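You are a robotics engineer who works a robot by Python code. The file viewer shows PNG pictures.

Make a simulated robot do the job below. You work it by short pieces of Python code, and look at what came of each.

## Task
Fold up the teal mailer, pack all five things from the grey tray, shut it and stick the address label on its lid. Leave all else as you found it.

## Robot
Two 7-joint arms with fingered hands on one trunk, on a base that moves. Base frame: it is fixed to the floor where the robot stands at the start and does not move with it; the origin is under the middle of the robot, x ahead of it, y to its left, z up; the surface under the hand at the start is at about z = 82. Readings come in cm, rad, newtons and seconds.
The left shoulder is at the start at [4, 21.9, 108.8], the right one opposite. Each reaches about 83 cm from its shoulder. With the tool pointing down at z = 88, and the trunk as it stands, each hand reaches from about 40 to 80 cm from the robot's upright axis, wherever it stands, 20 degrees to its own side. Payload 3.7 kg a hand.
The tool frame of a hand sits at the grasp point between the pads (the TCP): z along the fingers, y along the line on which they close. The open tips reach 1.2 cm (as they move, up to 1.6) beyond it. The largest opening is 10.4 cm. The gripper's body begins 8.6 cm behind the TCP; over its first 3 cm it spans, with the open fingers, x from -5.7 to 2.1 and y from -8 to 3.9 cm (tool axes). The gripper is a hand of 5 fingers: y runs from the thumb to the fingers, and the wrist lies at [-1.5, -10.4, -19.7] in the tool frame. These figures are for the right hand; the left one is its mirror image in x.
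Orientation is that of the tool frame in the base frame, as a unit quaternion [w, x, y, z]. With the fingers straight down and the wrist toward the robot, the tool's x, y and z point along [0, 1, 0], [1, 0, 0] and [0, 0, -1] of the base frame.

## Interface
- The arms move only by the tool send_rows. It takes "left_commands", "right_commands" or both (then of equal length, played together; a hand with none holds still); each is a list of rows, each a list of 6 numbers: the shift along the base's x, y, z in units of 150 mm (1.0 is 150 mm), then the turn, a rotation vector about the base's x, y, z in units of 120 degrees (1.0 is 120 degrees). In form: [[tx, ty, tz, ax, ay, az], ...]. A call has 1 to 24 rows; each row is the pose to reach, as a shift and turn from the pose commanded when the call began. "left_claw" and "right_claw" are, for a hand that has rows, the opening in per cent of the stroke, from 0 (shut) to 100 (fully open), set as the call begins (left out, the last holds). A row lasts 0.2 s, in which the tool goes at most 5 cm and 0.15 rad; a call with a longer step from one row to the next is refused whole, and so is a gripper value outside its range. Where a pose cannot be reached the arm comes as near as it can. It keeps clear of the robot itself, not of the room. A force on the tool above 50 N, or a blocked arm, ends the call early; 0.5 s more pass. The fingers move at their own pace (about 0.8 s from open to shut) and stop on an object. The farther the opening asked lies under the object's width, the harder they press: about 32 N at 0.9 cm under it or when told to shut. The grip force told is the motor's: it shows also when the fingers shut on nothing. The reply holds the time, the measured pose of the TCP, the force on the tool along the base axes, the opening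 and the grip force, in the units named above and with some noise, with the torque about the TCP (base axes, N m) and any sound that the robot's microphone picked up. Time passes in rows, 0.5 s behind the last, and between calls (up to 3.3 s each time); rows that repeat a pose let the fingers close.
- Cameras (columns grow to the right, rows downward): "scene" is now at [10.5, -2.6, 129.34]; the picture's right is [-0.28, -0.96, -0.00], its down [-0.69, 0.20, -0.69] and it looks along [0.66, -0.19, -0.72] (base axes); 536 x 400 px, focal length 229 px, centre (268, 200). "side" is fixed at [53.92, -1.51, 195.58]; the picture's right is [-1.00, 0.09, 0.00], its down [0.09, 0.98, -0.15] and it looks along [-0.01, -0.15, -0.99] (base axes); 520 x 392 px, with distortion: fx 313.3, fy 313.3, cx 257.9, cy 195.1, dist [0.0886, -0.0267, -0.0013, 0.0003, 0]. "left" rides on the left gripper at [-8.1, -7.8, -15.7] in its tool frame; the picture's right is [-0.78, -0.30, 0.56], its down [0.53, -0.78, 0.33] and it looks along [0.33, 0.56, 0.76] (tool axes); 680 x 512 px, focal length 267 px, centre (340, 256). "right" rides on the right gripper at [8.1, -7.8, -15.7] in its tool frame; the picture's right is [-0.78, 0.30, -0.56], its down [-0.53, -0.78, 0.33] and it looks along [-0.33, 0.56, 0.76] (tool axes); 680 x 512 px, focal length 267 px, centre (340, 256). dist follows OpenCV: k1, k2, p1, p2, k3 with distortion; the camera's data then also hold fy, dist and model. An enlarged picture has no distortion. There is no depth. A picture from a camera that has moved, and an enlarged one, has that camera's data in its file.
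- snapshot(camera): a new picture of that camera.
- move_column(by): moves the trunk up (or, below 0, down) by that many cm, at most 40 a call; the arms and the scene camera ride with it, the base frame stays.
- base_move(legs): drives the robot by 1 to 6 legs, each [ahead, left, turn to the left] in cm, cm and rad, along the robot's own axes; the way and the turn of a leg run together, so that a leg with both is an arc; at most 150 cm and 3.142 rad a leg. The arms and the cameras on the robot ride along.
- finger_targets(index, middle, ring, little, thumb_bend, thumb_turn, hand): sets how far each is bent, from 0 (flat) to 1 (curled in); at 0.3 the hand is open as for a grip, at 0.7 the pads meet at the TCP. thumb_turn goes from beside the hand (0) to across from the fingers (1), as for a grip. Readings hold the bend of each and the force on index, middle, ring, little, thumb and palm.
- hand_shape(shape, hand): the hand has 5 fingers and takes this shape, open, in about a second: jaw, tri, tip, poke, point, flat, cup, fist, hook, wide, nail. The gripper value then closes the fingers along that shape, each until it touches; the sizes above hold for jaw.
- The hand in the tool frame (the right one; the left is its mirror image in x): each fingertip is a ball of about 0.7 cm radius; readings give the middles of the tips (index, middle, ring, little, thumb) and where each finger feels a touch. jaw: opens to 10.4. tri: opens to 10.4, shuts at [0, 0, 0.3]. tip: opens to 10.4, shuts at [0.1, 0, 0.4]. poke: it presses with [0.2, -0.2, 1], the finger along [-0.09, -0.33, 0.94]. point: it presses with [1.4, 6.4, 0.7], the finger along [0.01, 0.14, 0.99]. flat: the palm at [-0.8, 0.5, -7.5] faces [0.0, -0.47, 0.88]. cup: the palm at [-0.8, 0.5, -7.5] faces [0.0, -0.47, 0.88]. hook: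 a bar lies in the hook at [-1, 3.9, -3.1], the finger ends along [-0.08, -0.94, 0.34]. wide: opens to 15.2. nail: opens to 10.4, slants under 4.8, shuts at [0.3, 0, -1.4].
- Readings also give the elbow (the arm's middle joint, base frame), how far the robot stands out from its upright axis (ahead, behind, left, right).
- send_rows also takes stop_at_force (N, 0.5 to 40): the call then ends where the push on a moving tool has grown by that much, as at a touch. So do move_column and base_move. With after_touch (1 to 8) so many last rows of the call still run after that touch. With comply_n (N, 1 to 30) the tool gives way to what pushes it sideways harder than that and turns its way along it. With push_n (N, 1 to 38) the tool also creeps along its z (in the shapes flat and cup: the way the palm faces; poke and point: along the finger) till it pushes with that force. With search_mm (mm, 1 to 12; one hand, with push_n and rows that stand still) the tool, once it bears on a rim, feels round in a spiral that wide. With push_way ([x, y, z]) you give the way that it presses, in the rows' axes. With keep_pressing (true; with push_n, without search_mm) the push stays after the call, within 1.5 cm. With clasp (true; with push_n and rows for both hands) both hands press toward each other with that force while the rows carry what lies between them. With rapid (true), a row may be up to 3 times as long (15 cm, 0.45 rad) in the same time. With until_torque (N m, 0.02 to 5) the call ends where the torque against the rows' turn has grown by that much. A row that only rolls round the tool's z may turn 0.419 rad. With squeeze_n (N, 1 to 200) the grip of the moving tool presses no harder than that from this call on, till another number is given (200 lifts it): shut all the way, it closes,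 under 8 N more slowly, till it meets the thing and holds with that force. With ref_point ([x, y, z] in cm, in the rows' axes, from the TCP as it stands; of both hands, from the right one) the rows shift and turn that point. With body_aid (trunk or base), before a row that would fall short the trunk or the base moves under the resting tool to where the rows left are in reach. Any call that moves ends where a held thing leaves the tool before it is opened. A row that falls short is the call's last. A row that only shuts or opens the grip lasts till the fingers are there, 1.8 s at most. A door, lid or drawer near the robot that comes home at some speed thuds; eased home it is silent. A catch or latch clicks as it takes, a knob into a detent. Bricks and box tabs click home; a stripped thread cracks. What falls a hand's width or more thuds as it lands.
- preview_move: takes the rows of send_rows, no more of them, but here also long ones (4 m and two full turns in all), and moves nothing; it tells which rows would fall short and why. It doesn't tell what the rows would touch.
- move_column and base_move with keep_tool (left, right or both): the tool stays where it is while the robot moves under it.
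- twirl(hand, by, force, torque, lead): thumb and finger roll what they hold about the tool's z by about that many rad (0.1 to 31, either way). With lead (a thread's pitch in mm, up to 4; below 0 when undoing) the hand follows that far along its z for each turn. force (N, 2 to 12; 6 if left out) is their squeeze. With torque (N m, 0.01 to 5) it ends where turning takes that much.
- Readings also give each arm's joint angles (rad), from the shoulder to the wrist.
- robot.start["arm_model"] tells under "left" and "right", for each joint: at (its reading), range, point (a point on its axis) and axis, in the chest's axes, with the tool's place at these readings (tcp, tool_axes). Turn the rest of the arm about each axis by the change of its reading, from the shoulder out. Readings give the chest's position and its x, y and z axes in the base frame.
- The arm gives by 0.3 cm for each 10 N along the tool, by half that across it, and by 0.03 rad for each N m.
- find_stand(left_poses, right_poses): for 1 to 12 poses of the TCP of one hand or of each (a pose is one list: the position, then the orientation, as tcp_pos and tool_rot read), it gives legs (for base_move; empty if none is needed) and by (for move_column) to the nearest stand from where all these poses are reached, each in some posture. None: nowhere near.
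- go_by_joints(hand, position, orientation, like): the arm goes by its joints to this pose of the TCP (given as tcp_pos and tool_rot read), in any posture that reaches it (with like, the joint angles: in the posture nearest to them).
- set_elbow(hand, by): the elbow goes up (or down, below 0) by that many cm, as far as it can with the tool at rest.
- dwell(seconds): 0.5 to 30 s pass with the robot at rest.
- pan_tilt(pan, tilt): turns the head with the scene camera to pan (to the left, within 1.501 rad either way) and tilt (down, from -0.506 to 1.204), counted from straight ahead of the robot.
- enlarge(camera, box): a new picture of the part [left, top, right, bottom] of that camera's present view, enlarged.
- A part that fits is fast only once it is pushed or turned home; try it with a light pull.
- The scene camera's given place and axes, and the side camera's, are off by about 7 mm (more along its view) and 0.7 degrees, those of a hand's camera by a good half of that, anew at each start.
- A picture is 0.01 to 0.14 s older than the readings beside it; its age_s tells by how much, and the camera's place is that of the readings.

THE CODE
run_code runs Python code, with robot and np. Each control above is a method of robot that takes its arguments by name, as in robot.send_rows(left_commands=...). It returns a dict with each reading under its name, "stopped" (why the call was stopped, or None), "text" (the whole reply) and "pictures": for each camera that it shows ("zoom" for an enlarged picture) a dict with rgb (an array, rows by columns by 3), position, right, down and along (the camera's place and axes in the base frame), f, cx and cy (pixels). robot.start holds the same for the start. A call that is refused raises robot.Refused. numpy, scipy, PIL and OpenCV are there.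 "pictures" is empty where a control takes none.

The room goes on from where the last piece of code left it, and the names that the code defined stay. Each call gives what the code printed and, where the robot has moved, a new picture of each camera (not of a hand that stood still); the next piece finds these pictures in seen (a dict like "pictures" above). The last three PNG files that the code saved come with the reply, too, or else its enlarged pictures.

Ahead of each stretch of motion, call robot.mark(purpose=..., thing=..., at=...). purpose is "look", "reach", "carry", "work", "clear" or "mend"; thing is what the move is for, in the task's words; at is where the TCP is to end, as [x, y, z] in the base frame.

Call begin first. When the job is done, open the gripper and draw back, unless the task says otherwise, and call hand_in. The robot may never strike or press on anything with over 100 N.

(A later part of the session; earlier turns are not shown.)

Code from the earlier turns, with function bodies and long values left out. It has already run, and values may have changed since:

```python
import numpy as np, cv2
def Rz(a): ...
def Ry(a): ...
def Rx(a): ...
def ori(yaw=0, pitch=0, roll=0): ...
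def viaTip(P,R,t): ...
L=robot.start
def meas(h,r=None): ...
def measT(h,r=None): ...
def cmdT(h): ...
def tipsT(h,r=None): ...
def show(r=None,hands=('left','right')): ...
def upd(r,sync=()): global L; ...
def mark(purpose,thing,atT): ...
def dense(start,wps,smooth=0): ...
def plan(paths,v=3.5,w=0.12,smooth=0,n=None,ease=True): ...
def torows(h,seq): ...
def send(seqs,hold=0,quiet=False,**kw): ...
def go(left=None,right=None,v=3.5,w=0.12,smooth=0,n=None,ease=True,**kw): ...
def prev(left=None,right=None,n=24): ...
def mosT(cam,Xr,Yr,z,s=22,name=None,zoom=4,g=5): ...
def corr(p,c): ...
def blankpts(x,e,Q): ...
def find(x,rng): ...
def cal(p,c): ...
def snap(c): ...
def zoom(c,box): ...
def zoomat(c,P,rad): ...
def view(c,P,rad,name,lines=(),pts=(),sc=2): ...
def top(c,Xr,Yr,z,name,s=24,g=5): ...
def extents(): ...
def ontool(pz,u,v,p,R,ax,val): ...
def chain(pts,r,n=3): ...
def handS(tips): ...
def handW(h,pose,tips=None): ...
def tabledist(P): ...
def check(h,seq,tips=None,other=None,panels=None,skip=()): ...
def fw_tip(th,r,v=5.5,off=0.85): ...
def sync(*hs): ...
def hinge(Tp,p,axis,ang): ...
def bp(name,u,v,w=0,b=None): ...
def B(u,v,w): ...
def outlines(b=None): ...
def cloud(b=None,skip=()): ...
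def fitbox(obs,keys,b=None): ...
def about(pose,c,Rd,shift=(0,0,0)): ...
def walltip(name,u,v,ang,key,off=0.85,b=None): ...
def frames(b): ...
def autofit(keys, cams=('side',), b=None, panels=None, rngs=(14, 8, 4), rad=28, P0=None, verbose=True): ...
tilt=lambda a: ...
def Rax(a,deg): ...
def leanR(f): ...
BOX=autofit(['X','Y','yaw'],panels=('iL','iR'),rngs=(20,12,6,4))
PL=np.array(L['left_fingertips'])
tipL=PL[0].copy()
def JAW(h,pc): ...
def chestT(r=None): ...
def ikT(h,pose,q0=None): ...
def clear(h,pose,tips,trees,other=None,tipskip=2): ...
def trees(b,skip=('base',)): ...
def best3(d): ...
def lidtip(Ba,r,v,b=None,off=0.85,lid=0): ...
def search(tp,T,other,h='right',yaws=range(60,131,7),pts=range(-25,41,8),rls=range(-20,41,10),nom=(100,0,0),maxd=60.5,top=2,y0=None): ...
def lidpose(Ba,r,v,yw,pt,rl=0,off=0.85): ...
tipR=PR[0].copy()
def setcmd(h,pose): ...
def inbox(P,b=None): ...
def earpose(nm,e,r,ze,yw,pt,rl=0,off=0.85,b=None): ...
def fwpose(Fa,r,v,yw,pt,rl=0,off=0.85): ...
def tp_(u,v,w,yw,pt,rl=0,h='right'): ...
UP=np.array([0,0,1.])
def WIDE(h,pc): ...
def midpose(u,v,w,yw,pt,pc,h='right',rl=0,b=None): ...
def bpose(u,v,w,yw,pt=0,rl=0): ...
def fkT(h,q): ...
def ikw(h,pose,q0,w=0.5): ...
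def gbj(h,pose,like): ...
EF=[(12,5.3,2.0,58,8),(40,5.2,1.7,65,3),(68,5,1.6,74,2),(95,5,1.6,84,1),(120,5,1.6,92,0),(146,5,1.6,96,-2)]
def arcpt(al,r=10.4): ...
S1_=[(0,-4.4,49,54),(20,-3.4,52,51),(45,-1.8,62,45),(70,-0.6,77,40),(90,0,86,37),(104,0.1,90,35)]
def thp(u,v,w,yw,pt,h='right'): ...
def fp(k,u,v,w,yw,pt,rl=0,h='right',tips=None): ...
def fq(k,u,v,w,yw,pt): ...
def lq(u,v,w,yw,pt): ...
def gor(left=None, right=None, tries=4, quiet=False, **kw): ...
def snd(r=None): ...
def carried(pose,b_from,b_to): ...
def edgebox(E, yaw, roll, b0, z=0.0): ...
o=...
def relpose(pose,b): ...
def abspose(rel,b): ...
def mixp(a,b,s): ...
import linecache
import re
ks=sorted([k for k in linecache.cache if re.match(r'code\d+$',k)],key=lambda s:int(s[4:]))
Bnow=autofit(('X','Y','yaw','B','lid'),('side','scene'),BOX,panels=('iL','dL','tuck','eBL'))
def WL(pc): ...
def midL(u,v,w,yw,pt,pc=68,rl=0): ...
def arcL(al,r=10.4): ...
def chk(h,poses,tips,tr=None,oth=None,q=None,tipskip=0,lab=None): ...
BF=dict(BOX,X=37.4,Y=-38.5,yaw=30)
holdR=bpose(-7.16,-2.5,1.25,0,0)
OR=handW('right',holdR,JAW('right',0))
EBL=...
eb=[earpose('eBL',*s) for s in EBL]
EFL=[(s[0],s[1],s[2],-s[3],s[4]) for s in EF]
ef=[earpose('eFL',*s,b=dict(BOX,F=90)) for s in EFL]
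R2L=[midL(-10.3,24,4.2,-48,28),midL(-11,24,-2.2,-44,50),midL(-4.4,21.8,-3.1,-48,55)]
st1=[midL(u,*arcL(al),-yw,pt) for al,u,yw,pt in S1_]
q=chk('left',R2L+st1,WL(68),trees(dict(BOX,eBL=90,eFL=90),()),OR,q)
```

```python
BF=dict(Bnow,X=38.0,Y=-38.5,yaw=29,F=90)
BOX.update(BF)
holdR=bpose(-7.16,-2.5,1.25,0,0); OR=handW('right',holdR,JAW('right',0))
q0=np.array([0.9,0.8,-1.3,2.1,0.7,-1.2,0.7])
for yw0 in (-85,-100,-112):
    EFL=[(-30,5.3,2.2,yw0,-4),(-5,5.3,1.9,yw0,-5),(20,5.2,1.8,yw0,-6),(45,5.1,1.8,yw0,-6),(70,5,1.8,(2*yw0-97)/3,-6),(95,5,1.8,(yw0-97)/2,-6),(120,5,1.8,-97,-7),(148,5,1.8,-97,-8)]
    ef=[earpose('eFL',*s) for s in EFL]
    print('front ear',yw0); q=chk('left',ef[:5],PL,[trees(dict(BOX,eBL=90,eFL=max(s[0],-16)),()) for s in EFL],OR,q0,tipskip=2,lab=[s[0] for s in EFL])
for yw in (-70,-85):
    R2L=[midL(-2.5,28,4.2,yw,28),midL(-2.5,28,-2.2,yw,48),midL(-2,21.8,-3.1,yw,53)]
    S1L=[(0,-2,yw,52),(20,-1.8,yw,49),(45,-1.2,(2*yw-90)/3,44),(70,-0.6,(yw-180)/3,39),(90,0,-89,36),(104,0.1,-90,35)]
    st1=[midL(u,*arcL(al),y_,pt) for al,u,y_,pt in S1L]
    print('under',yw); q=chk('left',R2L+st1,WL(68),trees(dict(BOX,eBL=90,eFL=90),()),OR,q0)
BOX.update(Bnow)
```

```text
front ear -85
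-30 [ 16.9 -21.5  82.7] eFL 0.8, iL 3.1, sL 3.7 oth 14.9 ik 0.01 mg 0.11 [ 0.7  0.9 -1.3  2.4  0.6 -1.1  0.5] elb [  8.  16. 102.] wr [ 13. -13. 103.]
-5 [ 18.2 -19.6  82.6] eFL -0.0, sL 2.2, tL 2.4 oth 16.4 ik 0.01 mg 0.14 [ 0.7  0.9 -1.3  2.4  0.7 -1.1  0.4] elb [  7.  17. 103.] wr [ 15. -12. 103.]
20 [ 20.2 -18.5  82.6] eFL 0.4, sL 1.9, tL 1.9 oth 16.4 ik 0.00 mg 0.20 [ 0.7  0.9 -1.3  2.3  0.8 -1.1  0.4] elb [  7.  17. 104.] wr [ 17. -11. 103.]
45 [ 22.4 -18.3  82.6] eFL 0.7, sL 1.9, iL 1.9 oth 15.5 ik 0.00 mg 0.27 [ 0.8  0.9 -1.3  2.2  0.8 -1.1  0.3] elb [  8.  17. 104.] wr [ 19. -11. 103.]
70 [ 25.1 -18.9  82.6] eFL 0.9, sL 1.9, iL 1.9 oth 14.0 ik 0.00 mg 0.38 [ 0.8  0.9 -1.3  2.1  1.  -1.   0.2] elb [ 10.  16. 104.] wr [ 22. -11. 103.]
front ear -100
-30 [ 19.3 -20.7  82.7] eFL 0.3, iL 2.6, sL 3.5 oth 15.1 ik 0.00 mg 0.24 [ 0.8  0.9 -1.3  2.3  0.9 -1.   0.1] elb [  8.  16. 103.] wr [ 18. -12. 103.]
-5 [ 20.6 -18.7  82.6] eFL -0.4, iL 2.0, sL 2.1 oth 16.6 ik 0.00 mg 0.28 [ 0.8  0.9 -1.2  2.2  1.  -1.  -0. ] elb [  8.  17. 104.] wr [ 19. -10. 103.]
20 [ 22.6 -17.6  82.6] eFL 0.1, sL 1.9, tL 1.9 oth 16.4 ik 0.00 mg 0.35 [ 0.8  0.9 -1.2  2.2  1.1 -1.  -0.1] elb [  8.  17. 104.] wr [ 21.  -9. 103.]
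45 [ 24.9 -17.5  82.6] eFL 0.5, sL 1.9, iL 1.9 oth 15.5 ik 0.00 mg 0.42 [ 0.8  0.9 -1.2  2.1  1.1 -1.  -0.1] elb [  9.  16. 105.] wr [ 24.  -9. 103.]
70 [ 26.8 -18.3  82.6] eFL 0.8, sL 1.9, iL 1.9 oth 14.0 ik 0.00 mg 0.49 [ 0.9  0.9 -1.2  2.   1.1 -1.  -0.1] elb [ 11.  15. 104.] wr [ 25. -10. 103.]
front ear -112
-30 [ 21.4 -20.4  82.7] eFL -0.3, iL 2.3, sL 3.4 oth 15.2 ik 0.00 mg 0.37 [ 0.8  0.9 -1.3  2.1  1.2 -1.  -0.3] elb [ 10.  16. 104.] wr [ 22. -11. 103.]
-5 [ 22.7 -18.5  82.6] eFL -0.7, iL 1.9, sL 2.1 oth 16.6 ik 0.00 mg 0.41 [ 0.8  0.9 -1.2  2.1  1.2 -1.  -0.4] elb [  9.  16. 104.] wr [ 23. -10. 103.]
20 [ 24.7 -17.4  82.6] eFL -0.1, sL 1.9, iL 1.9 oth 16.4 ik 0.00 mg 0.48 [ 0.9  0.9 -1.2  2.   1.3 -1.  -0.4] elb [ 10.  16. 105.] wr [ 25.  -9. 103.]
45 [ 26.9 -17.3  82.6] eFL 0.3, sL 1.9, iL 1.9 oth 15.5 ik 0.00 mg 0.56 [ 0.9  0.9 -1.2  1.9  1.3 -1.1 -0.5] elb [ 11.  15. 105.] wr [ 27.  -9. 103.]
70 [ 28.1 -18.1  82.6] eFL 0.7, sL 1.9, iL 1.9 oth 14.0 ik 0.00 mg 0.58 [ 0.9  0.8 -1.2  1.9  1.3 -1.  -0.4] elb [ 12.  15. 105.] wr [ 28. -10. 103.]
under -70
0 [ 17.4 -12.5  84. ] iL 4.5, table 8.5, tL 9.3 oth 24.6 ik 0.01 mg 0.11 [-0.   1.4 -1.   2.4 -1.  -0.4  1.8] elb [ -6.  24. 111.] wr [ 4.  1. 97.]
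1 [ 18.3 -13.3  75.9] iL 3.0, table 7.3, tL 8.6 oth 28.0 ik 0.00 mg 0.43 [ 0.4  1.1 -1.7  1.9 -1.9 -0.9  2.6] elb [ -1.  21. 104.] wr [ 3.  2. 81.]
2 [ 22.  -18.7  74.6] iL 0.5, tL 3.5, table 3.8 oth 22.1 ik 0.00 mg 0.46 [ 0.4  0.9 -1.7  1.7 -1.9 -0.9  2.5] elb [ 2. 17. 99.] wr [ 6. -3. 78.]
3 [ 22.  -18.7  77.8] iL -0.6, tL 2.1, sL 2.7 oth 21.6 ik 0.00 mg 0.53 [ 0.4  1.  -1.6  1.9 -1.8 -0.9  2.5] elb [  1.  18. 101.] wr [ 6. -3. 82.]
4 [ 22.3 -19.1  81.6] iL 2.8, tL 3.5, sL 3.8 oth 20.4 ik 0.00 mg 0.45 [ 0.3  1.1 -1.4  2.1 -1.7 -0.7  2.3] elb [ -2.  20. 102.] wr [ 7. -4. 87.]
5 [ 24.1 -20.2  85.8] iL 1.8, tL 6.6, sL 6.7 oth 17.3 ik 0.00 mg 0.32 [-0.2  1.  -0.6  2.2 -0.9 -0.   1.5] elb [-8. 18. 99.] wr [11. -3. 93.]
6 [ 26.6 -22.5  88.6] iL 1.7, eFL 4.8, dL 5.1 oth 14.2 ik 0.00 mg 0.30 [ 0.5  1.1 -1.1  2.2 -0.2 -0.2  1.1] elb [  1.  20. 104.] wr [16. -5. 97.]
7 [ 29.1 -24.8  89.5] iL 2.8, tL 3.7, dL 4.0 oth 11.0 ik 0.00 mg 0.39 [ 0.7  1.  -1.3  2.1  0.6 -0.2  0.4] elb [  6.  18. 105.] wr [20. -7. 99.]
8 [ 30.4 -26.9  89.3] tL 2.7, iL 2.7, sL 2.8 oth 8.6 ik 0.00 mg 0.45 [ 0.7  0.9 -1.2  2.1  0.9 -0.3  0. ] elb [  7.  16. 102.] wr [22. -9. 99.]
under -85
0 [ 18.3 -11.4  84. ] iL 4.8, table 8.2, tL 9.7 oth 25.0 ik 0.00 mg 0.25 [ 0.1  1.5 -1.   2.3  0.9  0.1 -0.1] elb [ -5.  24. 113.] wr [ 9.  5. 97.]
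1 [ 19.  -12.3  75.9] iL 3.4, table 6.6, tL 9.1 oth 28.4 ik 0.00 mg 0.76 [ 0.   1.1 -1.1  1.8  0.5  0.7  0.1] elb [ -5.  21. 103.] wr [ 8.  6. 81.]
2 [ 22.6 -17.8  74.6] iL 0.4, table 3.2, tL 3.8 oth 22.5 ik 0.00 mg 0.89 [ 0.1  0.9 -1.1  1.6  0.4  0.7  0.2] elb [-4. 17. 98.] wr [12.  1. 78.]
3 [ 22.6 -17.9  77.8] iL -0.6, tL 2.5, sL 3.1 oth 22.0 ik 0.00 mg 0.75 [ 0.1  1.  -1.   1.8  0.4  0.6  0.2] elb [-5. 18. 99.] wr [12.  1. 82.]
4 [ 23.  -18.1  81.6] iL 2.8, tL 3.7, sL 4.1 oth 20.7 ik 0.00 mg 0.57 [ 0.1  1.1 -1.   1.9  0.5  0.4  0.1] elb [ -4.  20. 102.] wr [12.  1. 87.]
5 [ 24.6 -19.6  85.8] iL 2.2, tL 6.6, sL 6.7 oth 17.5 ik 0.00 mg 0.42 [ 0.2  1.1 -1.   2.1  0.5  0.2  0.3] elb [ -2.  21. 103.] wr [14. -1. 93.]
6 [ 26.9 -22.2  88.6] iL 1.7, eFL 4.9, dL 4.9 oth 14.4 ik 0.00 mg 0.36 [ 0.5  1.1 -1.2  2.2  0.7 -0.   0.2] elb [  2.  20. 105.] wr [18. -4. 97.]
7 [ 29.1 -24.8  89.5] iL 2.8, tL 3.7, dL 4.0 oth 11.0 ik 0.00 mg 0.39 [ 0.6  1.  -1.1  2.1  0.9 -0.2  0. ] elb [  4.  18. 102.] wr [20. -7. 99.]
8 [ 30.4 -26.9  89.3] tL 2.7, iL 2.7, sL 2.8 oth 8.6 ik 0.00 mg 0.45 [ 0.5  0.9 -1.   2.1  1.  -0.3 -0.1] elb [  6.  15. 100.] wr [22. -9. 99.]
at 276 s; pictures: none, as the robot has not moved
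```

```python
OLn=handW('left',measT('left')); tr=trees(BOX,())
for pc in (15,25,35): print(pc,best3(clear('right',measT('right'),WIDE('right',pc),tr,OLn,tipskip=0)),clear('right',measT('right'),WIDE('right',pc),tr,OLn)['other'])
pl,Rl=measT('left'); pr,Rr=measT('right'); uu=Rz(BOX['yaw'])[:,0]; vv=Rz(BOX['yaw'])[:,1]
print(np.round(inbox(pr),2),np.round(inbox(pl),2))
waitL=(np.array([20.,-17.,96.]),ori(-62,-3))
pathL=[(pl+[0,0,2.0]-0.6*uu,Rl),(pl+[0,0,5]-4*uu+2*vv,ori(-52,5)),(np.array([21,-32,96.]),ori(-56,0)),waitL]
pathR=[(pr+0.2*UP,Rr),bpose(-1.6,-11.4,4.5,112,-2),bpose(-2.6,-10.8,8.6,98,0),bpose(-5,-7,9.2,55,0),bpose(-7.0,-3,8.8,8,0),bpose(-7.16,-2.5,6,0,0),bpose(-7.16,-2.5,1.3,0,0)]
setcmd('left',(pl-1.2*UP,Rl))
sR=plan({'right':pathR},v=3.0,w=0.135,smooth=1)['right']; sL=plan({'left':pathL},v=4.0,w=0.12,smooth=1.5)['left']
print(len(sR),len(sL))
sR=[(pr,Rr)]*2+sR; sL=sL+[sL[-1]]*(len(sR)-len(sL))
q=ql=None
for a,b_ in zip(sR,sL):
    q,e,pts,mg=ikT('right',a,q); ql,el,ptl,mgl=ikT('left',b_,ql); c=clear('right',a,WIDE('right',25),tr,handW('left',b_,JAW('left',88)),tipskip=0)
    print(np.round(inbox(a[0]),1),best3(c),'oth %.1f'%c['other'],'%.2f %.2f'%(e,mg),q.round(1),'| L',best3(clear('left',b_,JAW('left',88),tr,tipskip=0)),'%.2f %.2f'%(el,mgl))
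```

```text
15 dR -0.8, sR -0.3, eBR 0.1 0.7087811978160166
25 dR -0.8, base 0.2, table 0.3 0.7087811978160166
35 dR -0.8, base 0.2, table 0.2 0.7087811978160166
[-0.56 -9.97  1.59] [ -9.89 -11.84   6.62]
19 11
[ -0.6 -10.    1.6] dR -0.8, base 0.2, table 0.3 oth 1.0 0.00 0.82 [ 0.9  0.9 -1.   1.4  1.6 -1.2 -0.8] | L tR 0.9, iR 0.9, sR 1.0 0.00 0.46
[ -0.6 -10.    1.6] dR -0.8, base 0.2, table 0.3 oth 2.9 0.00 0.84 [ 0.9  0.9 -1.   1.4  1.7 -1.2 -0.8] | L sR 3.5, tR 3.5, iR 3.5 0.00 0.51
[ -1.  -10.6   3. ] sR 1.1, iR 1.4, dR 1.5 oth 5.4 0.00 0.89 [ 0.9  1.  -1.   1.5  1.6 -1.1 -0.8] | L F 5.5, sR 5.7, tR 5.8 0.00 0.59
[ -1.8 -11.3   5.3] iR 0.9, tR 1.2, eFR 1.2 oth 8.0 0.00 0.80 [ 0.9  1.  -1.   1.7  1.6 -1.  -0.6] | L F 8.1, sR 8.4, eFR 8.5 0.00 0.50
[ -2.3 -11.    7.4] tR 1.5, iR 1.5, sR 1.7 oth 11.4 0.00 0.71 [ 0.9  1.1 -1.   1.8  1.5 -1.  -0.3] | L F 11.4, eFR 11.7, sR 11.8 0.00 0.37
[ -2.8 -10.5   8.6] sR 1.9, tR 1.9, iR 2.4 oth 13.7 0.00 0.64 [ 0.9  1.1 -1.   1.9  1.4 -1.  -0.1] | L table 13.4, F 14.8, eFR 15.2 0.00 0.26
[-3.2 -9.8  8.7] sR 1.6, tR 1.6, iR 2.0 oth 15.0 0.00 0.59 [ 1.   1.1 -1.1  1.9  1.2 -1.   0.1] | L table 14.0, F 18.0, eFR 18.6 0.00 0.16
[-3.6 -9.2  8.8] sR 1.4, tR 1.4, iR 1.6 oth 16.6 0.00 0.54 [ 1.   1.1 -1.1  2.   1.1 -1.   0.4] | L table 14.0, F 20.8, eFR 21.9 0.01 0.11
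[-4.  -8.5  8.9] tR 1.4, sR 1.4, iR 1.5 oth 18.3 0.00 0.51 [ 1.   1.1 -1.2  2.   1.  -1.   0.6] | L table 14.1, F 23.6, eFR 25.3 0.01 0.07
[-4.4 -7.9  9. ] tR 1.5, iR 1.5, sR 1.7 oth 20.0 0.00 0.48 [ 1.1  1.  -1.3  2.   0.9 -1.1  0.8] | L table 14.2, F 26.5, eFL 28.1 0.01 0.05
[-4.9 -7.2  9.1] tR 1.9, iR 1.9, F 2.1 oth 19.9 0.00 0.47 [ 1.2  1.  -1.3  2.   0.8 -1.2  1. ] | L table 14.2, F 27.7, eFL 29.1 0.01 0.05
[-5.2 -6.6  9.1] F 1.9, tR 2.3, iR 2.3 oth 18.5 0.00 0.46 [ 1.2  0.9 -1.4  2.1  0.8 -1.3  1.2] | L table 14.2, F 27.7, eFL 29.1 0.01 0.05
[-5.5 -6.   9. ] F 1.8, tR 3.0, iR 3.0 oth 17.3 0.00 0.47 [ 1.3  0.9 -1.5  2.   0.7 -1.3  1.4] | L table 14.2, F 27.7, eFL 29.1 0.01 0.05
[-5.8 -5.3  8.9] F 1.7, tR 3.8, iR 3.8 oth 16.4 0.00 0.49 [ 1.4  0.8 -1.6  2.   0.7 -1.4  1.5] | L table 14.2, F 27.7, eFL 29.1 0.01 0.05
[-6.1 -4.7  8.9] F 1.8, tR 4.5, iR 4.5 oth 15.9 0.00 0.53 [ 1.5  0.8 -1.7  2.   0.8 -1.5  1.7] | L table 14.2, F 27.7, eFL 29.1 0.01 0.05
[-6.5 -4.1  8.8] F 2.0, tR 4.5, iR 4.5 oth 15.8 0.00 0.48 [ 1.5  0.7 -1.8  1.9  0.8 -1.5  1.9] | L table 14.2, F 27.7, eFL 29.1 0.01 0.05
[-6.8 -3.5  8.8] F 2.2, tR 4.5, iR 4.5 oth 16.1 0.00 0.44 [ 1.6  0.6 -1.9  1.9  0.9 -1.6  2. ] | L table 14.2, F 27.7, eFL 29.1 0.01 0.05
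[-7.  -2.9  8. ] F 1.9, tR 4.2, iR 4.2 oth 15.2 0.00 0.41 [ 1.6  0.5 -1.9  1.8  1.  -1.6  2.1] | L table 14.2, F 27.7, eFL 29.1 0.01 0.05
[-7.2 -2.5  5.3] F 1.6, tR 3.1, iR 3.1 oth 13.4 0.00 0.39 [ 1.6  0.5 -1.9  1.7  1.  -1.6  2.2] | L table 14.2, F 27.7, eFL 29.1 0.01 0.05
[-7.2 -2.5  2.5] base 1.4, table 1.4, F 1.8 oth 12.6 0.00 0.39 [ 1.5  0.5 -1.9  1.7  0.9 -1.6  2.2] | L table 14.2, F 27.7, eFL 29.1 0.01 0.05
[-7.2 -2.5  1.2] base 0.1, table 0.1, F 1.9 oth 12.3 0.00 0.39 [ 1.4  0.5 -1.9  1.7  0.8 -1.6  2.2] | L table 14.2, F 27.7, eFL 29.1 0.01 0.05
at 276 s; pictures: none, as the robot has not moved
```

```python
seat=bpose(0.0,-11.05,2.0,90,0)
print(best3(clear('right',seat,WIDE('right',22),tr,OLn,tipskip=0)),ikT('right',seat)[1:4:2])
mark('reach','teal mailer: locked right wall',seat[0])
r=go(right=[bpose(-0.4,-10.8,2.0,106,-1),seat],v=2,w=0.12,smooth=0.5,right_claw=22,quiet=True); print(r['stopped'])
r=send({'right':[seat]*3},right_claw=0,squeeze_n=20)
print([np.round(inbox(t),2) for t in tipsT('right')]); print(snd())
z=view('side',bp('base',0,-8,2),12,'a.png',sc=2,lines=outlines())
```

```text
base 0.8, table 0.8, iR 1.2 (np.float64(0.0015173634340866428), np.float64(0.7729910310613088))
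None
t 279.6 stopped: None | chest [-11.1 -29.4 118.3]
  left T [ 30.29 -49.07  88.8 ] dcmd [ 0.01 -0.06  1.16] drot 0.005 F [-2.3  2.6 23.8] w 8.94 ff [0.0, 23.4, 0.0, 0.0, 0.0, 0.1] elb [ 22.  -8. 107.] q [ 1.19  0.06 -1.58  1.68  0.55 -1.    0.93]
  right T [ 37.34 -56.14  84.09] dcmd [ 0.09 -0.07 -0.04] drot 0.007 F [ 0.9 -0.1  0.1] w 0.18 ff [9.0, 4.4, 3.6, 3.3, 19.1, 0.1] elb [  3. -73.  98.] q [ 0.39  0.77 -0.34  1.75  1.07 -1.23 -0.35]
  > left_touch: [-, [1.07, 5.47, 1.28], -, -, -]
  > right_touch: [[0.73, 0.18, 0.35], [-1.0, 0.14, 0.42], [-2.66, 0.18, 0.14], [-4.32, 0.02, -1.22], [0.0, -0.77, 0.31]]
  > right joints allow a turn about the tool's z of: [1.745, -2.793]
[array([ -0.59, -10.44,   1.47]), array([  1.1 , -10.41,   1.54]), array([  2.93, -10.43,   1.8 ]), array([  4.38, -10.52,   3.04]), array([  0.13, -12.36,   1.67])]
[]
at 280 s; pictures: scene, right, side, a.png
```

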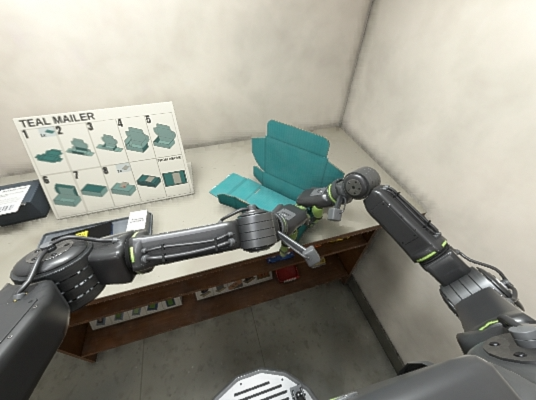

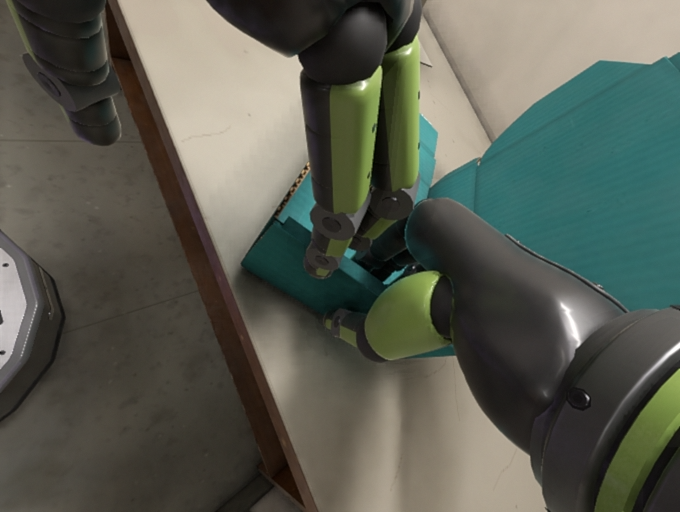

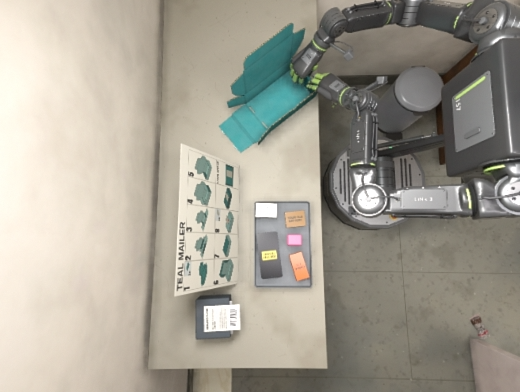

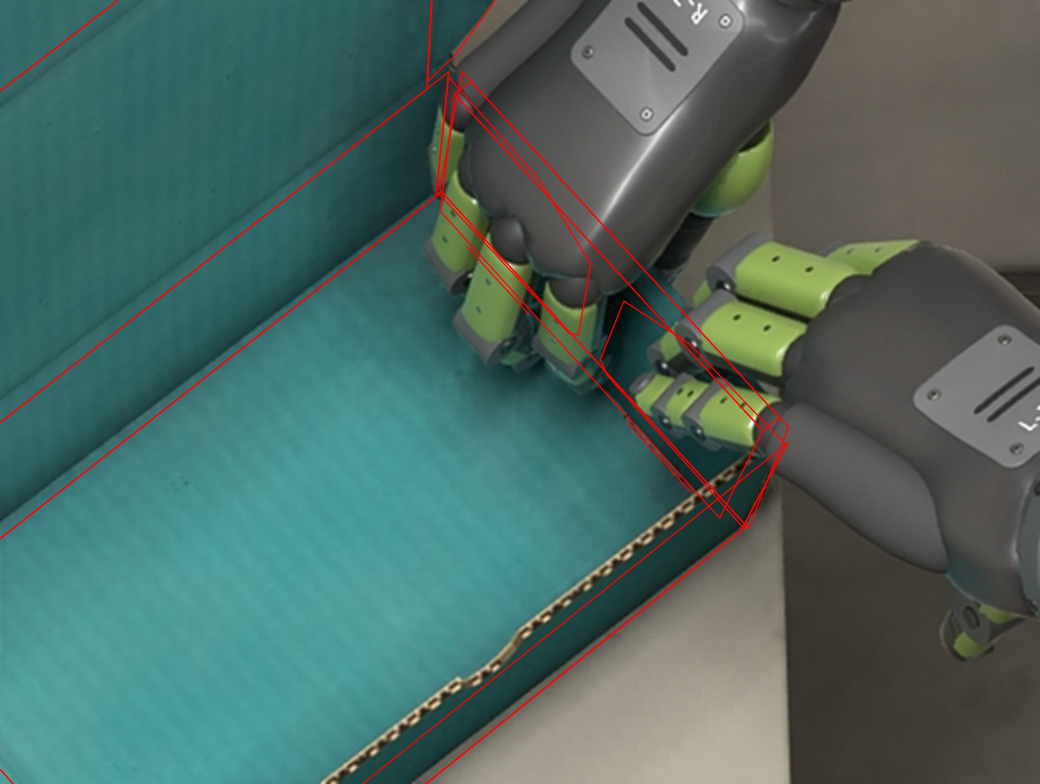

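```python
pl,Rl=measT('left'); uu=Rz(BOX['yaw'])[:,0]; vv=Rz(BOX['yaw'])[:,1]
waitL=(np.array([27.,-8.,97.]),ori(-72,-3))
pathL=[(pl+[0,0,2.2]-0.5*uu,Rl),(pl+[0,0,6.5]-3*uu+3*vv,ori(-52,5)),(np.array([25,-30,97.]),ori(-60,0)),waitL]
sL=plan({'left':pathL},v=4.2,w=0.12,smooth=1.5)['left']
B0=dict(BOX); relR=relpose(cmdT('right'),B0); Ea=bp('base',0,-11.28,0)[:2]; B1=dict(B0,X=40.0,Y=-41.8,yaw=6); Eb=bp('base',0,-11.28,0,B1)[:2]
n=11; ss=[0,0,0]+list(0.5-0.5*np.cos(np.pi*np.arange(1,n+1)/n)*0.999); ss=[0,0,0]+list(np.cumsum([.4,.8]+[1]*(n-4)+[.8,.4])/(n-4+2.4))
bs=[edgebox(Ea*(1-s)+Eb*s,B0['yaw']*(1-s)+B1['yaw']*s,0,B0) for s in ss]; sR=[abspose(relR,b_) for b_ in bs]
sL=sL+[sL[-1]]*(len(sR)-len(sL)); print(len(sL),len(sR))
TRc=np.array(L['right_fingertips']); q=ql=None
for a,l_,b_ in zip(sR,sL,bs):
    q,e,pts,mg=ikT('right',a,q); ql,el,_,mgl=ikT('left',l_,ql)
    print('%.2f %.2f'%(e,mg),q.round(1),'| L',best3(clear('left',l_,JAW('left',88),trees(b_,()),handW('right',a,TRc),tipskip=0)),'%.2f %.2f'%(el,mgl),'corners',bp('iL',6.5,24.6,0,b_)[:2].round(0),bp('iL',-6.5,24.6,0,b_)[:2].round(0))
print(robot.preview_move(right_commands=torows('right',sR),left_commands=torows('left',sL))['text'][:300])
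```

```text
14 14
0.00 0.77 [ 0.6  1.  -0.7  1.7  1.2 -1.  -0.2] | L tR 1.0, iR 1.0, sR 1.0 0.00 0.46 corners [ 69. -38.] [ 60. -28.]
0.00 0.77 [ 0.7  1.  -0.9  1.7  1.3 -0.9 -0.2] | L other 3.3, tR 4.1, sR 4.1 0.00 0.50 corners [ 69. -38.] [ 60. -28.]
0.00 0.77 [ 0.7  1.  -0.9  1.7  1.3 -0.9 -0.2] | L other 5.8, F 6.3, tR 6.4 0.00 0.57 corners [ 69. -38.] [ 60. -28.]
0.00 0.79 [ 0.7  1.  -0.9  1.7  1.3 -0.9 -0.2] | L F 7.8, sR 8.6, tR 8.6 0.00 0.58 corners [ 68. -37.] [ 59. -27.]
0.00 0.84 [ 0.7  1.  -0.9  1.7  1.4 -0.9 -0.4] | L F 9.9, eFR 11.6, sR 11.6 0.00 0.47 corners [ 67. -34.] [ 57. -25.]
0.00 0.90 [ 0.8  1.  -0.9  1.6  1.5 -1.  -0.5] | L F 11.8, table 13.5, eFR 15.1 0.00 0.37 corners [ 65. -31.] [ 54. -23.]
0.00 0.97 [ 0.8  0.9 -0.9  1.5  1.5 -1.  -0.7] | L F 13.3, table 13.9, eFL 15.1 0.00 0.30 corners [ 62. -28.] [ 51. -21.]
0.00 0.92 [ 0.8  0.9 -0.9  1.5  1.6 -1.1 -0.8] | L F 13.3, eFL 13.6, table 13.9 0.00 0.28 corners [ 60. -25.] [ 48. -20.]
0.00 0.87 [ 0.9  0.9 -0.9  1.4  1.7 -1.1 -1. ] | L eFL 12.2, F 12.8, table 13.8 0.00 0.27 corners [ 57. -23.] [ 45. -18.]
0.00 0.81 [ 0.9  0.8 -1.   1.3  1.7 -1.2 -1.1] | L eFL 11.4, F 13.4, table 13.7 0.00 0.29 corners [ 54. -21.] [ 42. -18.]
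0.00 0.76 [ 1.   0.8 -1.   1.3  1.8 -1.2 -1.2] | L eFL 11.8, table 13.6, F 15.3 0.00 0.33 corners [ 51. -19.] [ 38. -17.]
0.00 0.71 [ 1.   0.7 -1.1  1.2  1.8 -1.3 -1.3] | L eFL 13.5, table 13.6, iL 14.7 0.00 0.38 corners [ 48. -18.] [ 35. -17.]
0.00 0.66 [ 1.1  0.7 -1.1  1.1  1.8 -1.3 -1.4] | L table 13.5, iL 14.5, eFL 14.8 0.00 0.41 corners [ 45. -17.] [ 32. -18.]
0.00 0.64 [ 1.1  0.7 -1.2  1.1  1.9 -1.4 -1.5] | L table 13.5, iL 14.5, eFL 14.9 0.00 0.41 corners [ 44. -17.] [ 31. -18.]
every row is in reach
left fingertips at the last pose, as now bent (base frame): [[26.9, -15.4, 95.6], [28.5, -15.0, 95.6], [30.1, -14.7, 96.0], [31.7, -14.4, 97.7], [25.0, -4.9, 96.9]]
right fingertips at the last pose, as now bent (base frame): [[35.6, -55.8, 83.8], [37.3, -55.8, 83.8], [39.1, -5
at 280 s; pictures: scene, side
```

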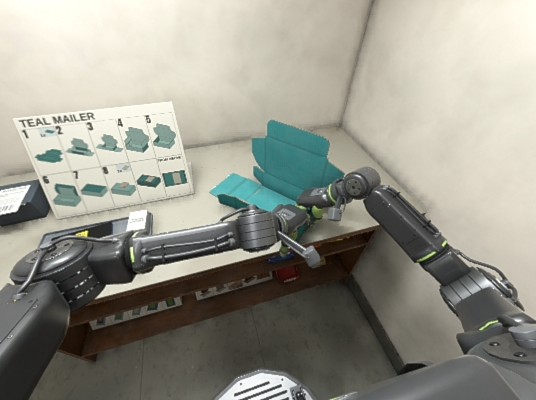

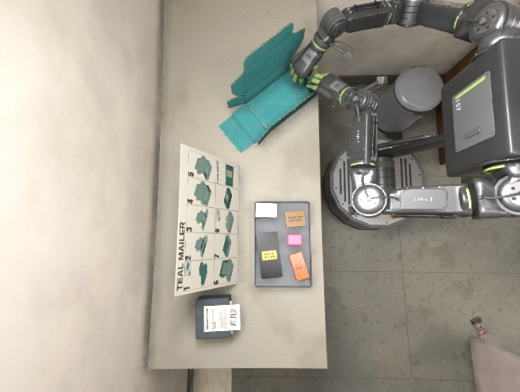

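```python
bs=[edgebox(Ea+(Eb-Ea)*s**2.5+np.array([-0.8,-0.8])*np.sin(np.pi*s),B0['yaw']*(1-s)+B1['yaw']*s,0,B0) for s in ss]; sR=[abspose(relR,b_) for b_ in bs]
print([bp('iL',6.5,24.6,0,b_)[:2].round(0).tolist() for b_ in bs])
mark('carry','teal mailer',sR[-1][0])
r=send({'left':sL,'right':sR}); print(snd())
BOX.update(B1,F=90); zs=view('side',bp('base',3,0,3),28,'a.png',sc=2,lines=outlines())
```

```text
[[69.0, -38.0], [69.0, -38.0], [69.0, -38.0], [68.0, -37.0], [66.0, -35.0], [63.0, -32.0], [61.0, -29.0], [58.0, -27.0], [55.0, -24.0], [52.0, -22.0], [50.0, -20.0], [47.0, -19.0], [45.0, -17.0], [44.0, -17.0]]
t 283.6 stopped: None | chest [-10.9 -29.2 118.4]
  left T [27.14 -7.81 96.54] dcmd [ 0.14  0.19 -0.46] drot 0.058 F [-0.5  0.6  0.1] w 8.89 ff [0.0, 0.0, 0.0, 0.0, 0.1, 0.0] elb [  6.  22. 116.] q [ 1.32  1.23 -1.32  2.11  1.71 -1.13 -0.4 ]
  right T [ 41.12 -52.76  84.23] dcmd [-0.03  0.03  0.1 ] drot 0.006 F [0.2 0.7 0.6] w 0.11 ff [10.7, 4.0, 4.6, 0.2, 19.8, 0.1] elb [ 15. -67. 101.] q [ 0.85  0.54 -0.58  1.09  1.42 -1.64 -1.43]
  > right_touch: [[0.47, 0.27, 0.39], [-1.03, 0.07, 0.33], [-2.66, -0.17, 0.04], -, [-0.16, -0.75, 0.35]]
  > left joints allow a turn about the tool's z of: [2.967, -2.793]
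  > right joints allow a turn about the tool's z of: [3.491, -1.571]
[]
at 284 s; pictures: scene, right, left, side, a.png
```

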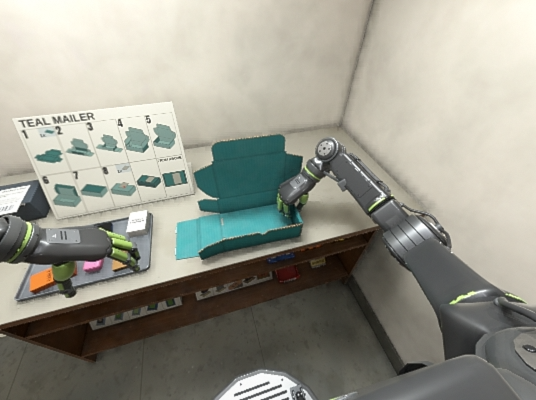

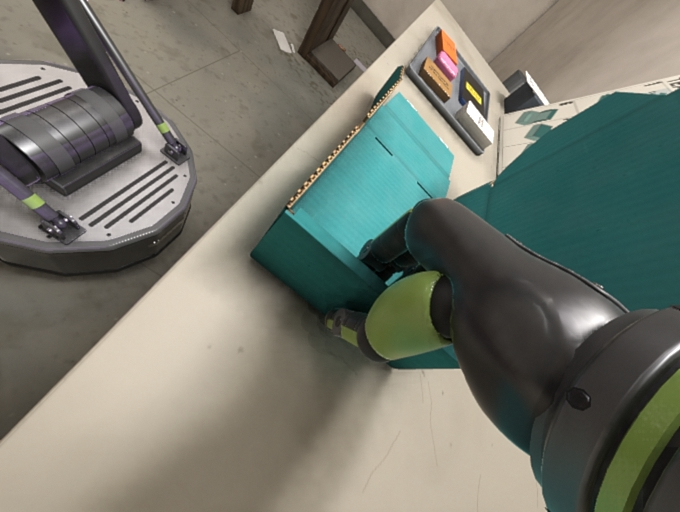

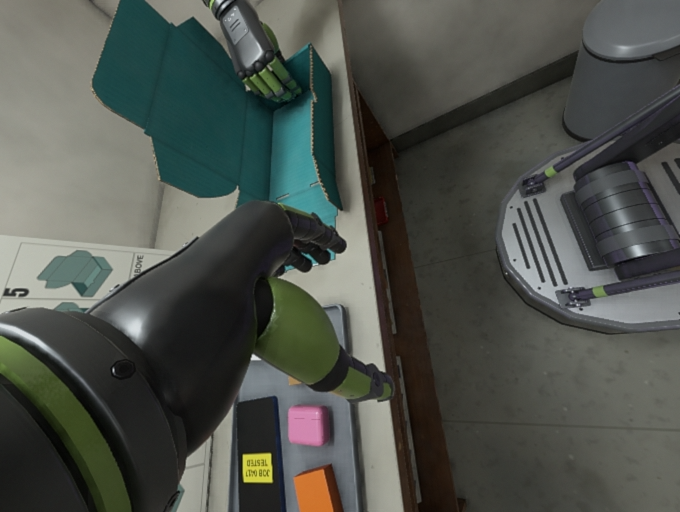

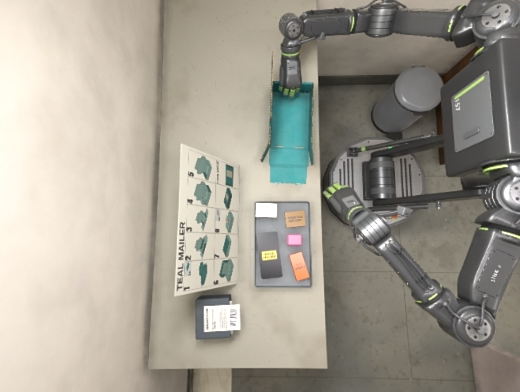

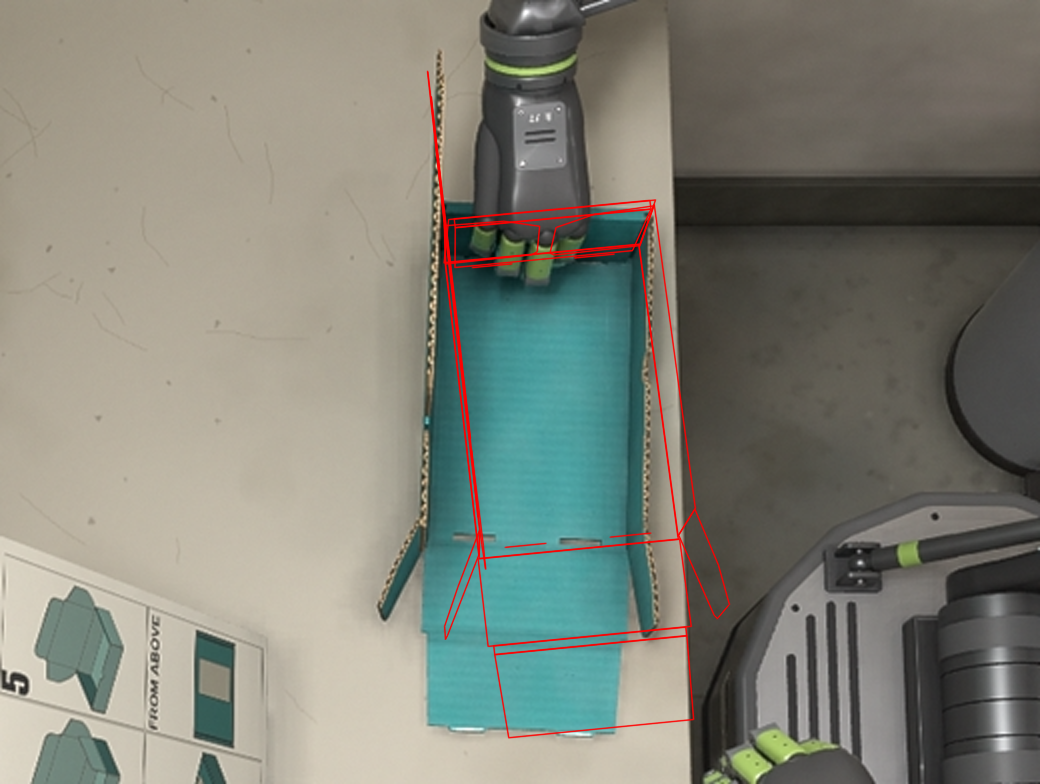

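```python
b=dict(BOX,X=42,Y=-42,yaw=-3.5)
b=autofit(('X','Y','yaw','B','lid'),('side','scene'),b,panels=('iL','dL','dR','tuck','eBL'))
b=autofit(('F','eFL'),('side','scene'),b,panels=('F','eFL'),rngs=(6,4)); BOX.update(b)
zs=view('side',bp('base',3,0,3),24,'a.png',sc=2,lines=outlines())
zs=view('scene',bp('base',3,0,5),22,'b.png',sc=2,lines=outlines())
pr,Rr=cmdT('right'); print(np.round(inbox(pr),2)); tr=trees(BOX,())
pathR=[bpose(-0.3,-11.2,4.5,96,0),bpose(-1.5,-10.8,8.6,88,0),bpose(-4.5,-7,9.2,50,0),bpose(-7.0,-3,8.6,6,0),bpose(-7.16,-2.5,5.5,0,0),bpose(-7.16,-2.5,1.25,0,0)]
sR=plan({'right':pathR},v=3.2,w=0.135,smooth=1)['right']; q=None
for a in sR:
    q,e,pts,mg=ikT('right',a,q); print(np.round(inbox(a[0]),1),best3(clear('right',a,WIDE('right',25),tr,tipskip=0)),'%.2f %.2f'%(e,mg),q.round(1))
print(robot.preview_move(right_commands=torows('right',sR))['text'][:200])
```

```text
{'X': 41.97, 'Y': -41.78, 'yaw': -2.52, 'B': 88.93, 'lid': -0.7} [33, 83] med res 0.38
{'F': 89.94, 'eFL': -11.35} [40, 0] med res 0.28
[ -0.33 -11.03   1.91]
[ -0.3 -11.1   3.7] iR 1.3, eFR 1.6, eBR 1.8 0.00 0.64 [ 1.1  0.7 -1.1  1.1  1.9 -1.4 -1.4]
[ -1.  -11.    6.7] iR 1.5, tR 1.5, sR 1.7 0.00 0.68 [ 1.1  0.8 -1.1  1.3  1.9 -1.3 -1.2]
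[ -1.8 -10.4   8.6] tR 1.9, sR 1.9, iR 2.4 0.00 0.74 [ 1.1  0.9 -1.1  1.4  1.8 -1.3 -1. ]
[-2.4 -9.7  8.7] sR 1.5, tR 1.5, iR 1.8 0.00 0.82 [ 1.1  0.9 -1.1  1.5  1.7 -1.2 -0.8]
[-3.  -8.9  8.8] tR 1.4, sR 1.4, iR 1.5 0.00 0.88 [ 1.   0.9 -1.1  1.6  1.6 -1.1 -0.6]
[-3.6 -8.1  8.9] tR 1.5, iR 1.5, sR 1.6 0.00 0.78 [ 1.   1.  -1.1  1.7  1.5 -1.  -0.4]
[-4.2 -7.4  9.1] tR 1.9, iR 1.9, F 2.1 0.00 0.69 [ 1.   1.  -1.1  1.8  1.4 -1.  -0.2]
[-4.7 -6.6  9.1] F 1.8, tR 2.4, iR 2.4 0.00 0.61 [ 1.   1.  -1.1  1.9  1.2 -1.   0.1]
[-5.2 -5.9  8.9] F 1.7, tR 3.1, iR 3.1 0.00 0.55 [ 1.1  1.  -1.2  2.   1.1 -1.   0.3]
[-5.6 -5.2  8.8] F 1.7, tR 4.0, iR 4.0 0.00 0.49 [ 1.1  1.  -1.2  2.   1.  -1.1  0.6]
[-6.  -4.5  8.7] F 1.9, tR 4.2, iR 4.2 0.00 0.44 [ 1.1  1.  -1.3  2.1  0.8 -1.1  0.8]
[-6.5 -3.8  8.6] F 2.1, tR 4.3, iR 4.3 0.00 0.41 [ 1.2  0.9 -1.4  2.1  0.8 -1.2  1. ]
[-6.9 -3.1  8.5] F 2.4, tR 4.3, iR 4.3 0.00 0.38 [ 1.3  0.9 -1.5  2.1  0.7 -1.3  1.3]
[-7.1 -2.6  5.8] F 1.9, tR 3.2, iR 3.2 0.00 0.41 [ 1.2  0.8 -1.5  2.1  0.6 -1.4  1.4]
[-7.2 -2.5  2.6] base 1.5, table 1.5, F 1.9 0.00 0.45 [ 1.1  0.8 -1.5  2.1  0.5 -1.4  1.4]
[-7.2 -2.5  1.2] base 0.0, table 0.1, F 1.9 0.00 0.48 [ 1.   0.8 -1.5  2.   0.5 -1.3  1.4]
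every row is in reach
right fingertips at the last pose, as now bent (base frame): [[31.4, -46.7, 83.0], [31.1, -48.2, 83.0], [30.6, -49.7, 83.4], [30.3, -51.2, 84.6], [29.4, -47.0, 83.1]]
at 284 s; pictures: scene, side, a.png, b.png
```

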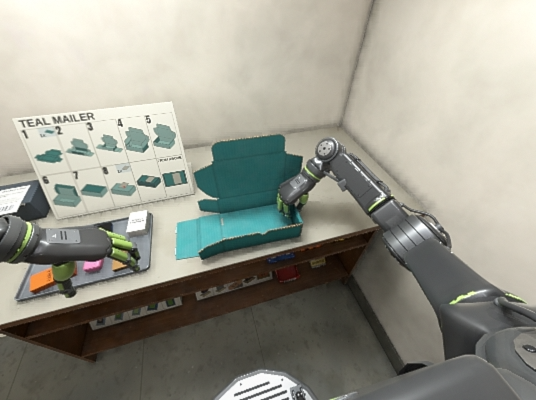

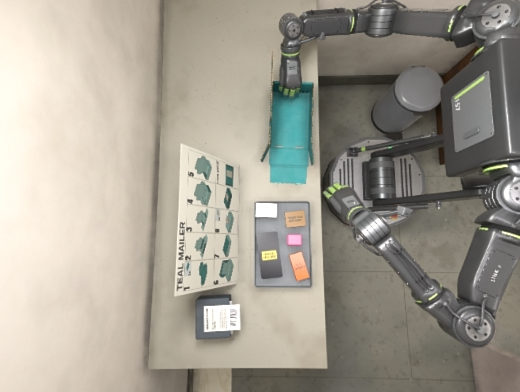

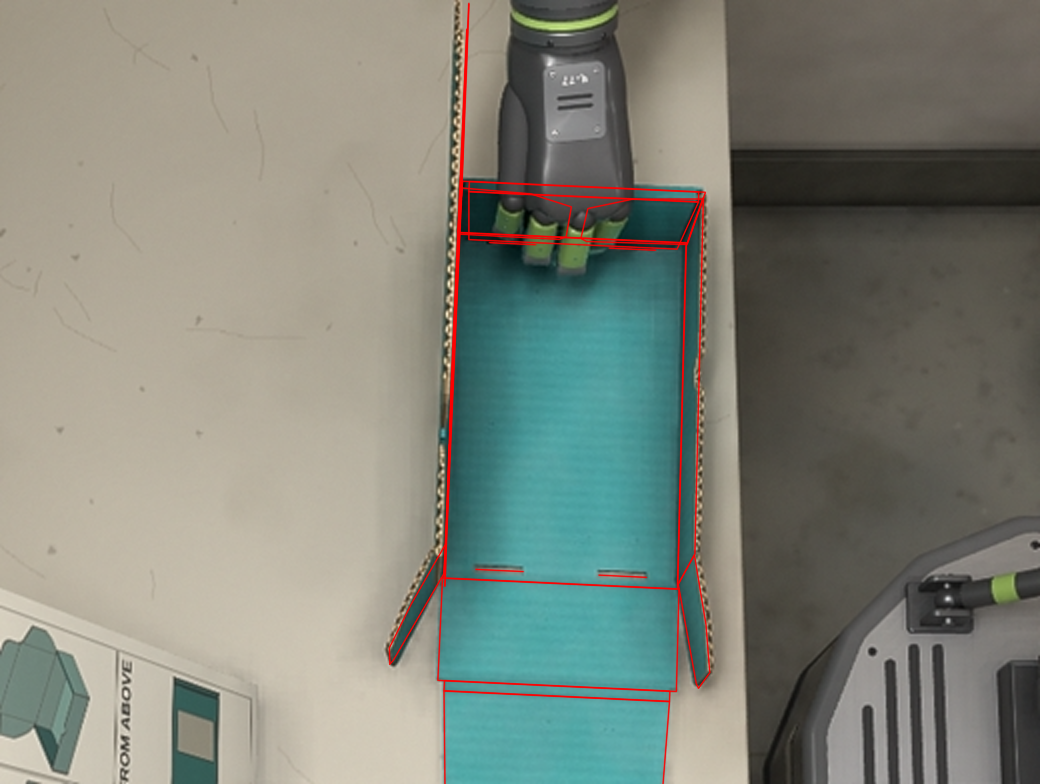

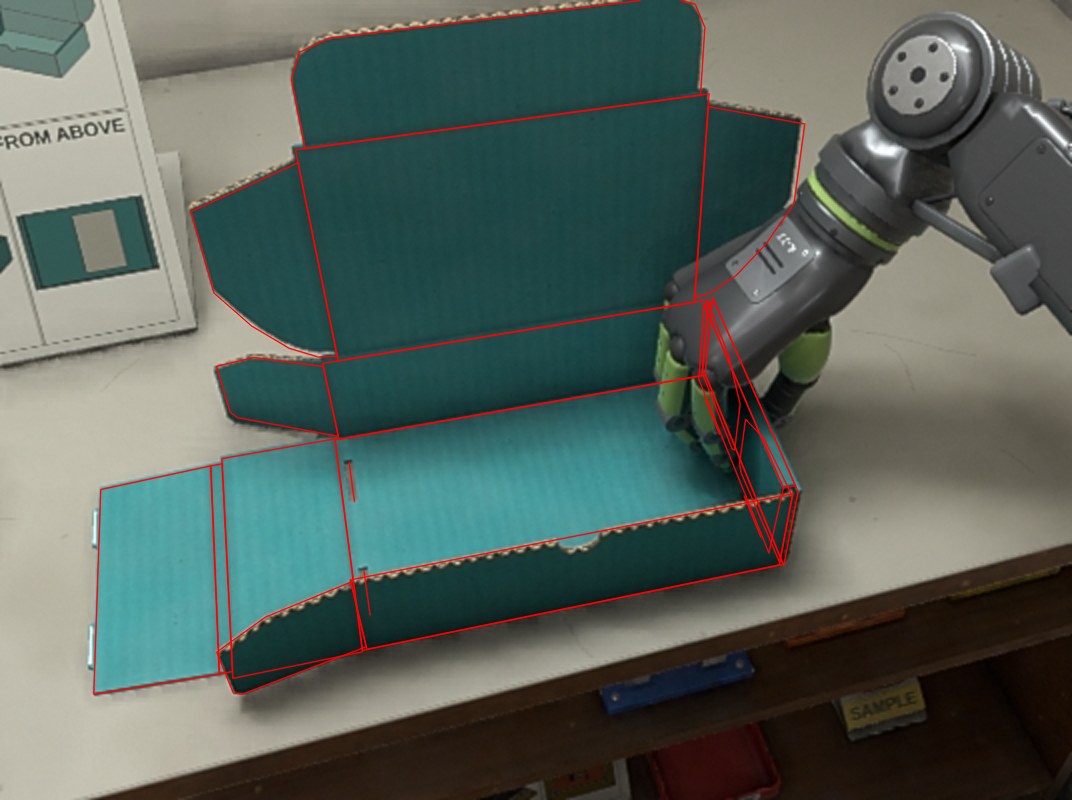

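```python
mark('reach','teal mailer: front wall',pathR[-1][0])
r=upd(robot.hand_shape(shape='tri',hand='right')); print(r['stopped'],np.round(L['right_fingertips'],1).tolist())
TT=np.array(L['right_fingertips']); T40=TT.copy(); T40[[0,1]]=JAW('right',40)[[0,1]]; T40[4]=JAW('right',40)[4]
o=[min(v for k,v in clear('right',a,T40,tr,tipskip=0).items() if k not in('base','table')) for a in sR]; print(np.round(o,1)); assert min(o)>0.6
r=send({'right':sR},right_claw=40)
print([np.round(inbox(t),2) for t in tipsT('right')])
zs=view('scene',bp('base',0,0,3),16,'b.png',sc=2,lines=outlines())
```

```text
None [[0.8, 5.6, 0.4], [-0.9, 5.3, 0.6], [-2.5, -0.9, -5.2], [-3.6, -0.9, -5.8], [-0.1, -5.4, 0.2]]
[ 0.3  1.7  2.   1.6  1.4  1.5  1.8  1.8  1.7  1.8  2.   2.2  2.5  2.1
 -0.5 -0.8]
Traceback (most recent call last):
  File "code175", line 4, in <module>
    o=[min(v for k,v in clear('right',a,T40,tr,tipskip=0).items() if k not in('base','table')) for a in sR]; print(np.round(o,1)); assert min(o)>0.6
                                                                                                                                          ^^^^^^^^^^
AssertionError
at 285 s; pictures: scene, right, side
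```

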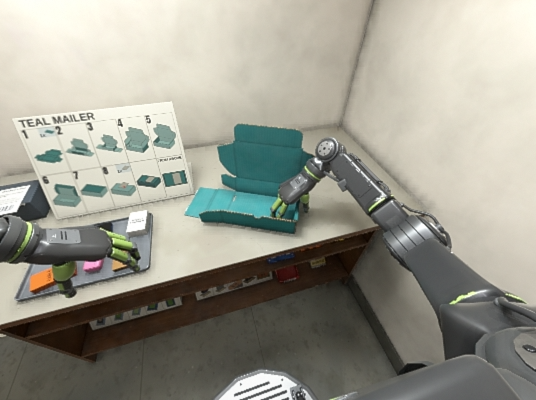

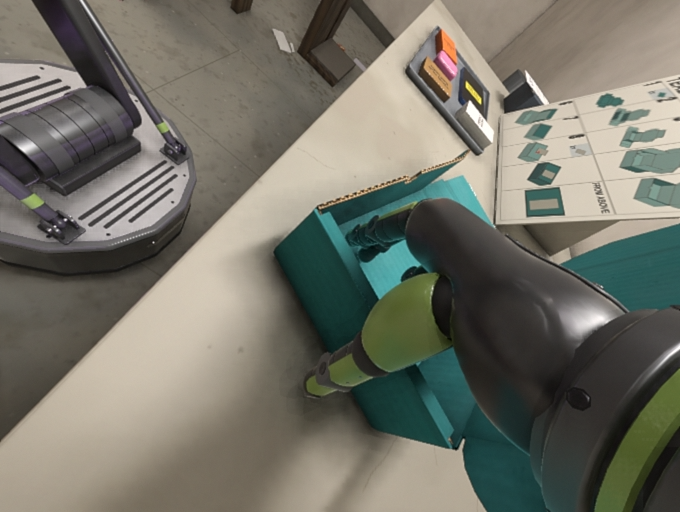

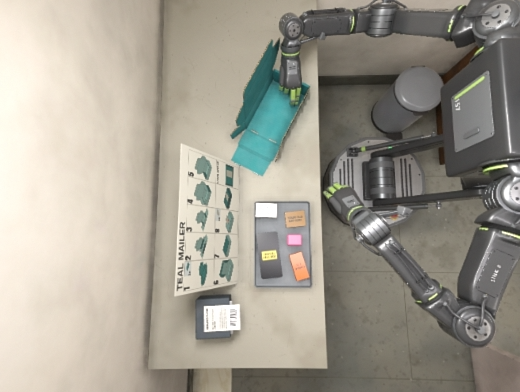

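```python
zs=view('side',bp('base',5,0,3),24,'a.png',sc=2)
b=dict(BOX,X=46.3,Y=-43.5,yaw=-28)
b=autofit(('X','Y','yaw','B','lid'),('side','scene'),b,panels=('iL','dL','dR','tuck','eBL'),rngs=(24,14,8,4))
zs=view('side',bp('base',5,0,3),24,'a.png',sc=2,lines=outlines(b))
print([np.round(inbox(t,b),2) for t in tipsT('right')]); show()
```

```text
{'X': 47.08, 'Y': -44.67, 'yaw': -27.1, 'B': 85.43, 'lid': 3.91} [81, 84] med res 0.29
[array([-5.35, -5.63,  1.64]), array([-3.7 , -4.95,  1.42]), array([ 0.99, -9.35,  7.21]), array([ 1.91, -8.69,  7.81]), array([  1.37, -14.38,   1.79])]
t 284.5 stopped: None | chest [-10.9 -29.2 118.4]
  left T [27.12 -7.84 96.53] dcmd [ 0.12  0.16 -0.47] drot 0.058 F [-0.5  0.5  0.1] w 8.89 ff [0.0, 0.0, 0.0, 0.0, 0.0, 0.0] elb [  6.  22. 116.] q [ 1.32  1.23 -1.32  2.11  1.71 -1.13 -0.4 ]
  right T [ 41.13 -52.77  84.24] dcmd [-0.02  0.02  0.11] drot 0.005 F [-0.6 -0.3 -0.2] w 9.83 ff [0.0, 0.0, 0.1, 0.1, 0.0, 0.1] elb [ 15. -67. 101.] q [ 0.85  0.54 -0.57  1.09  1.42 -1.64 -1.43]
at 285 s; pictures: a.png
```

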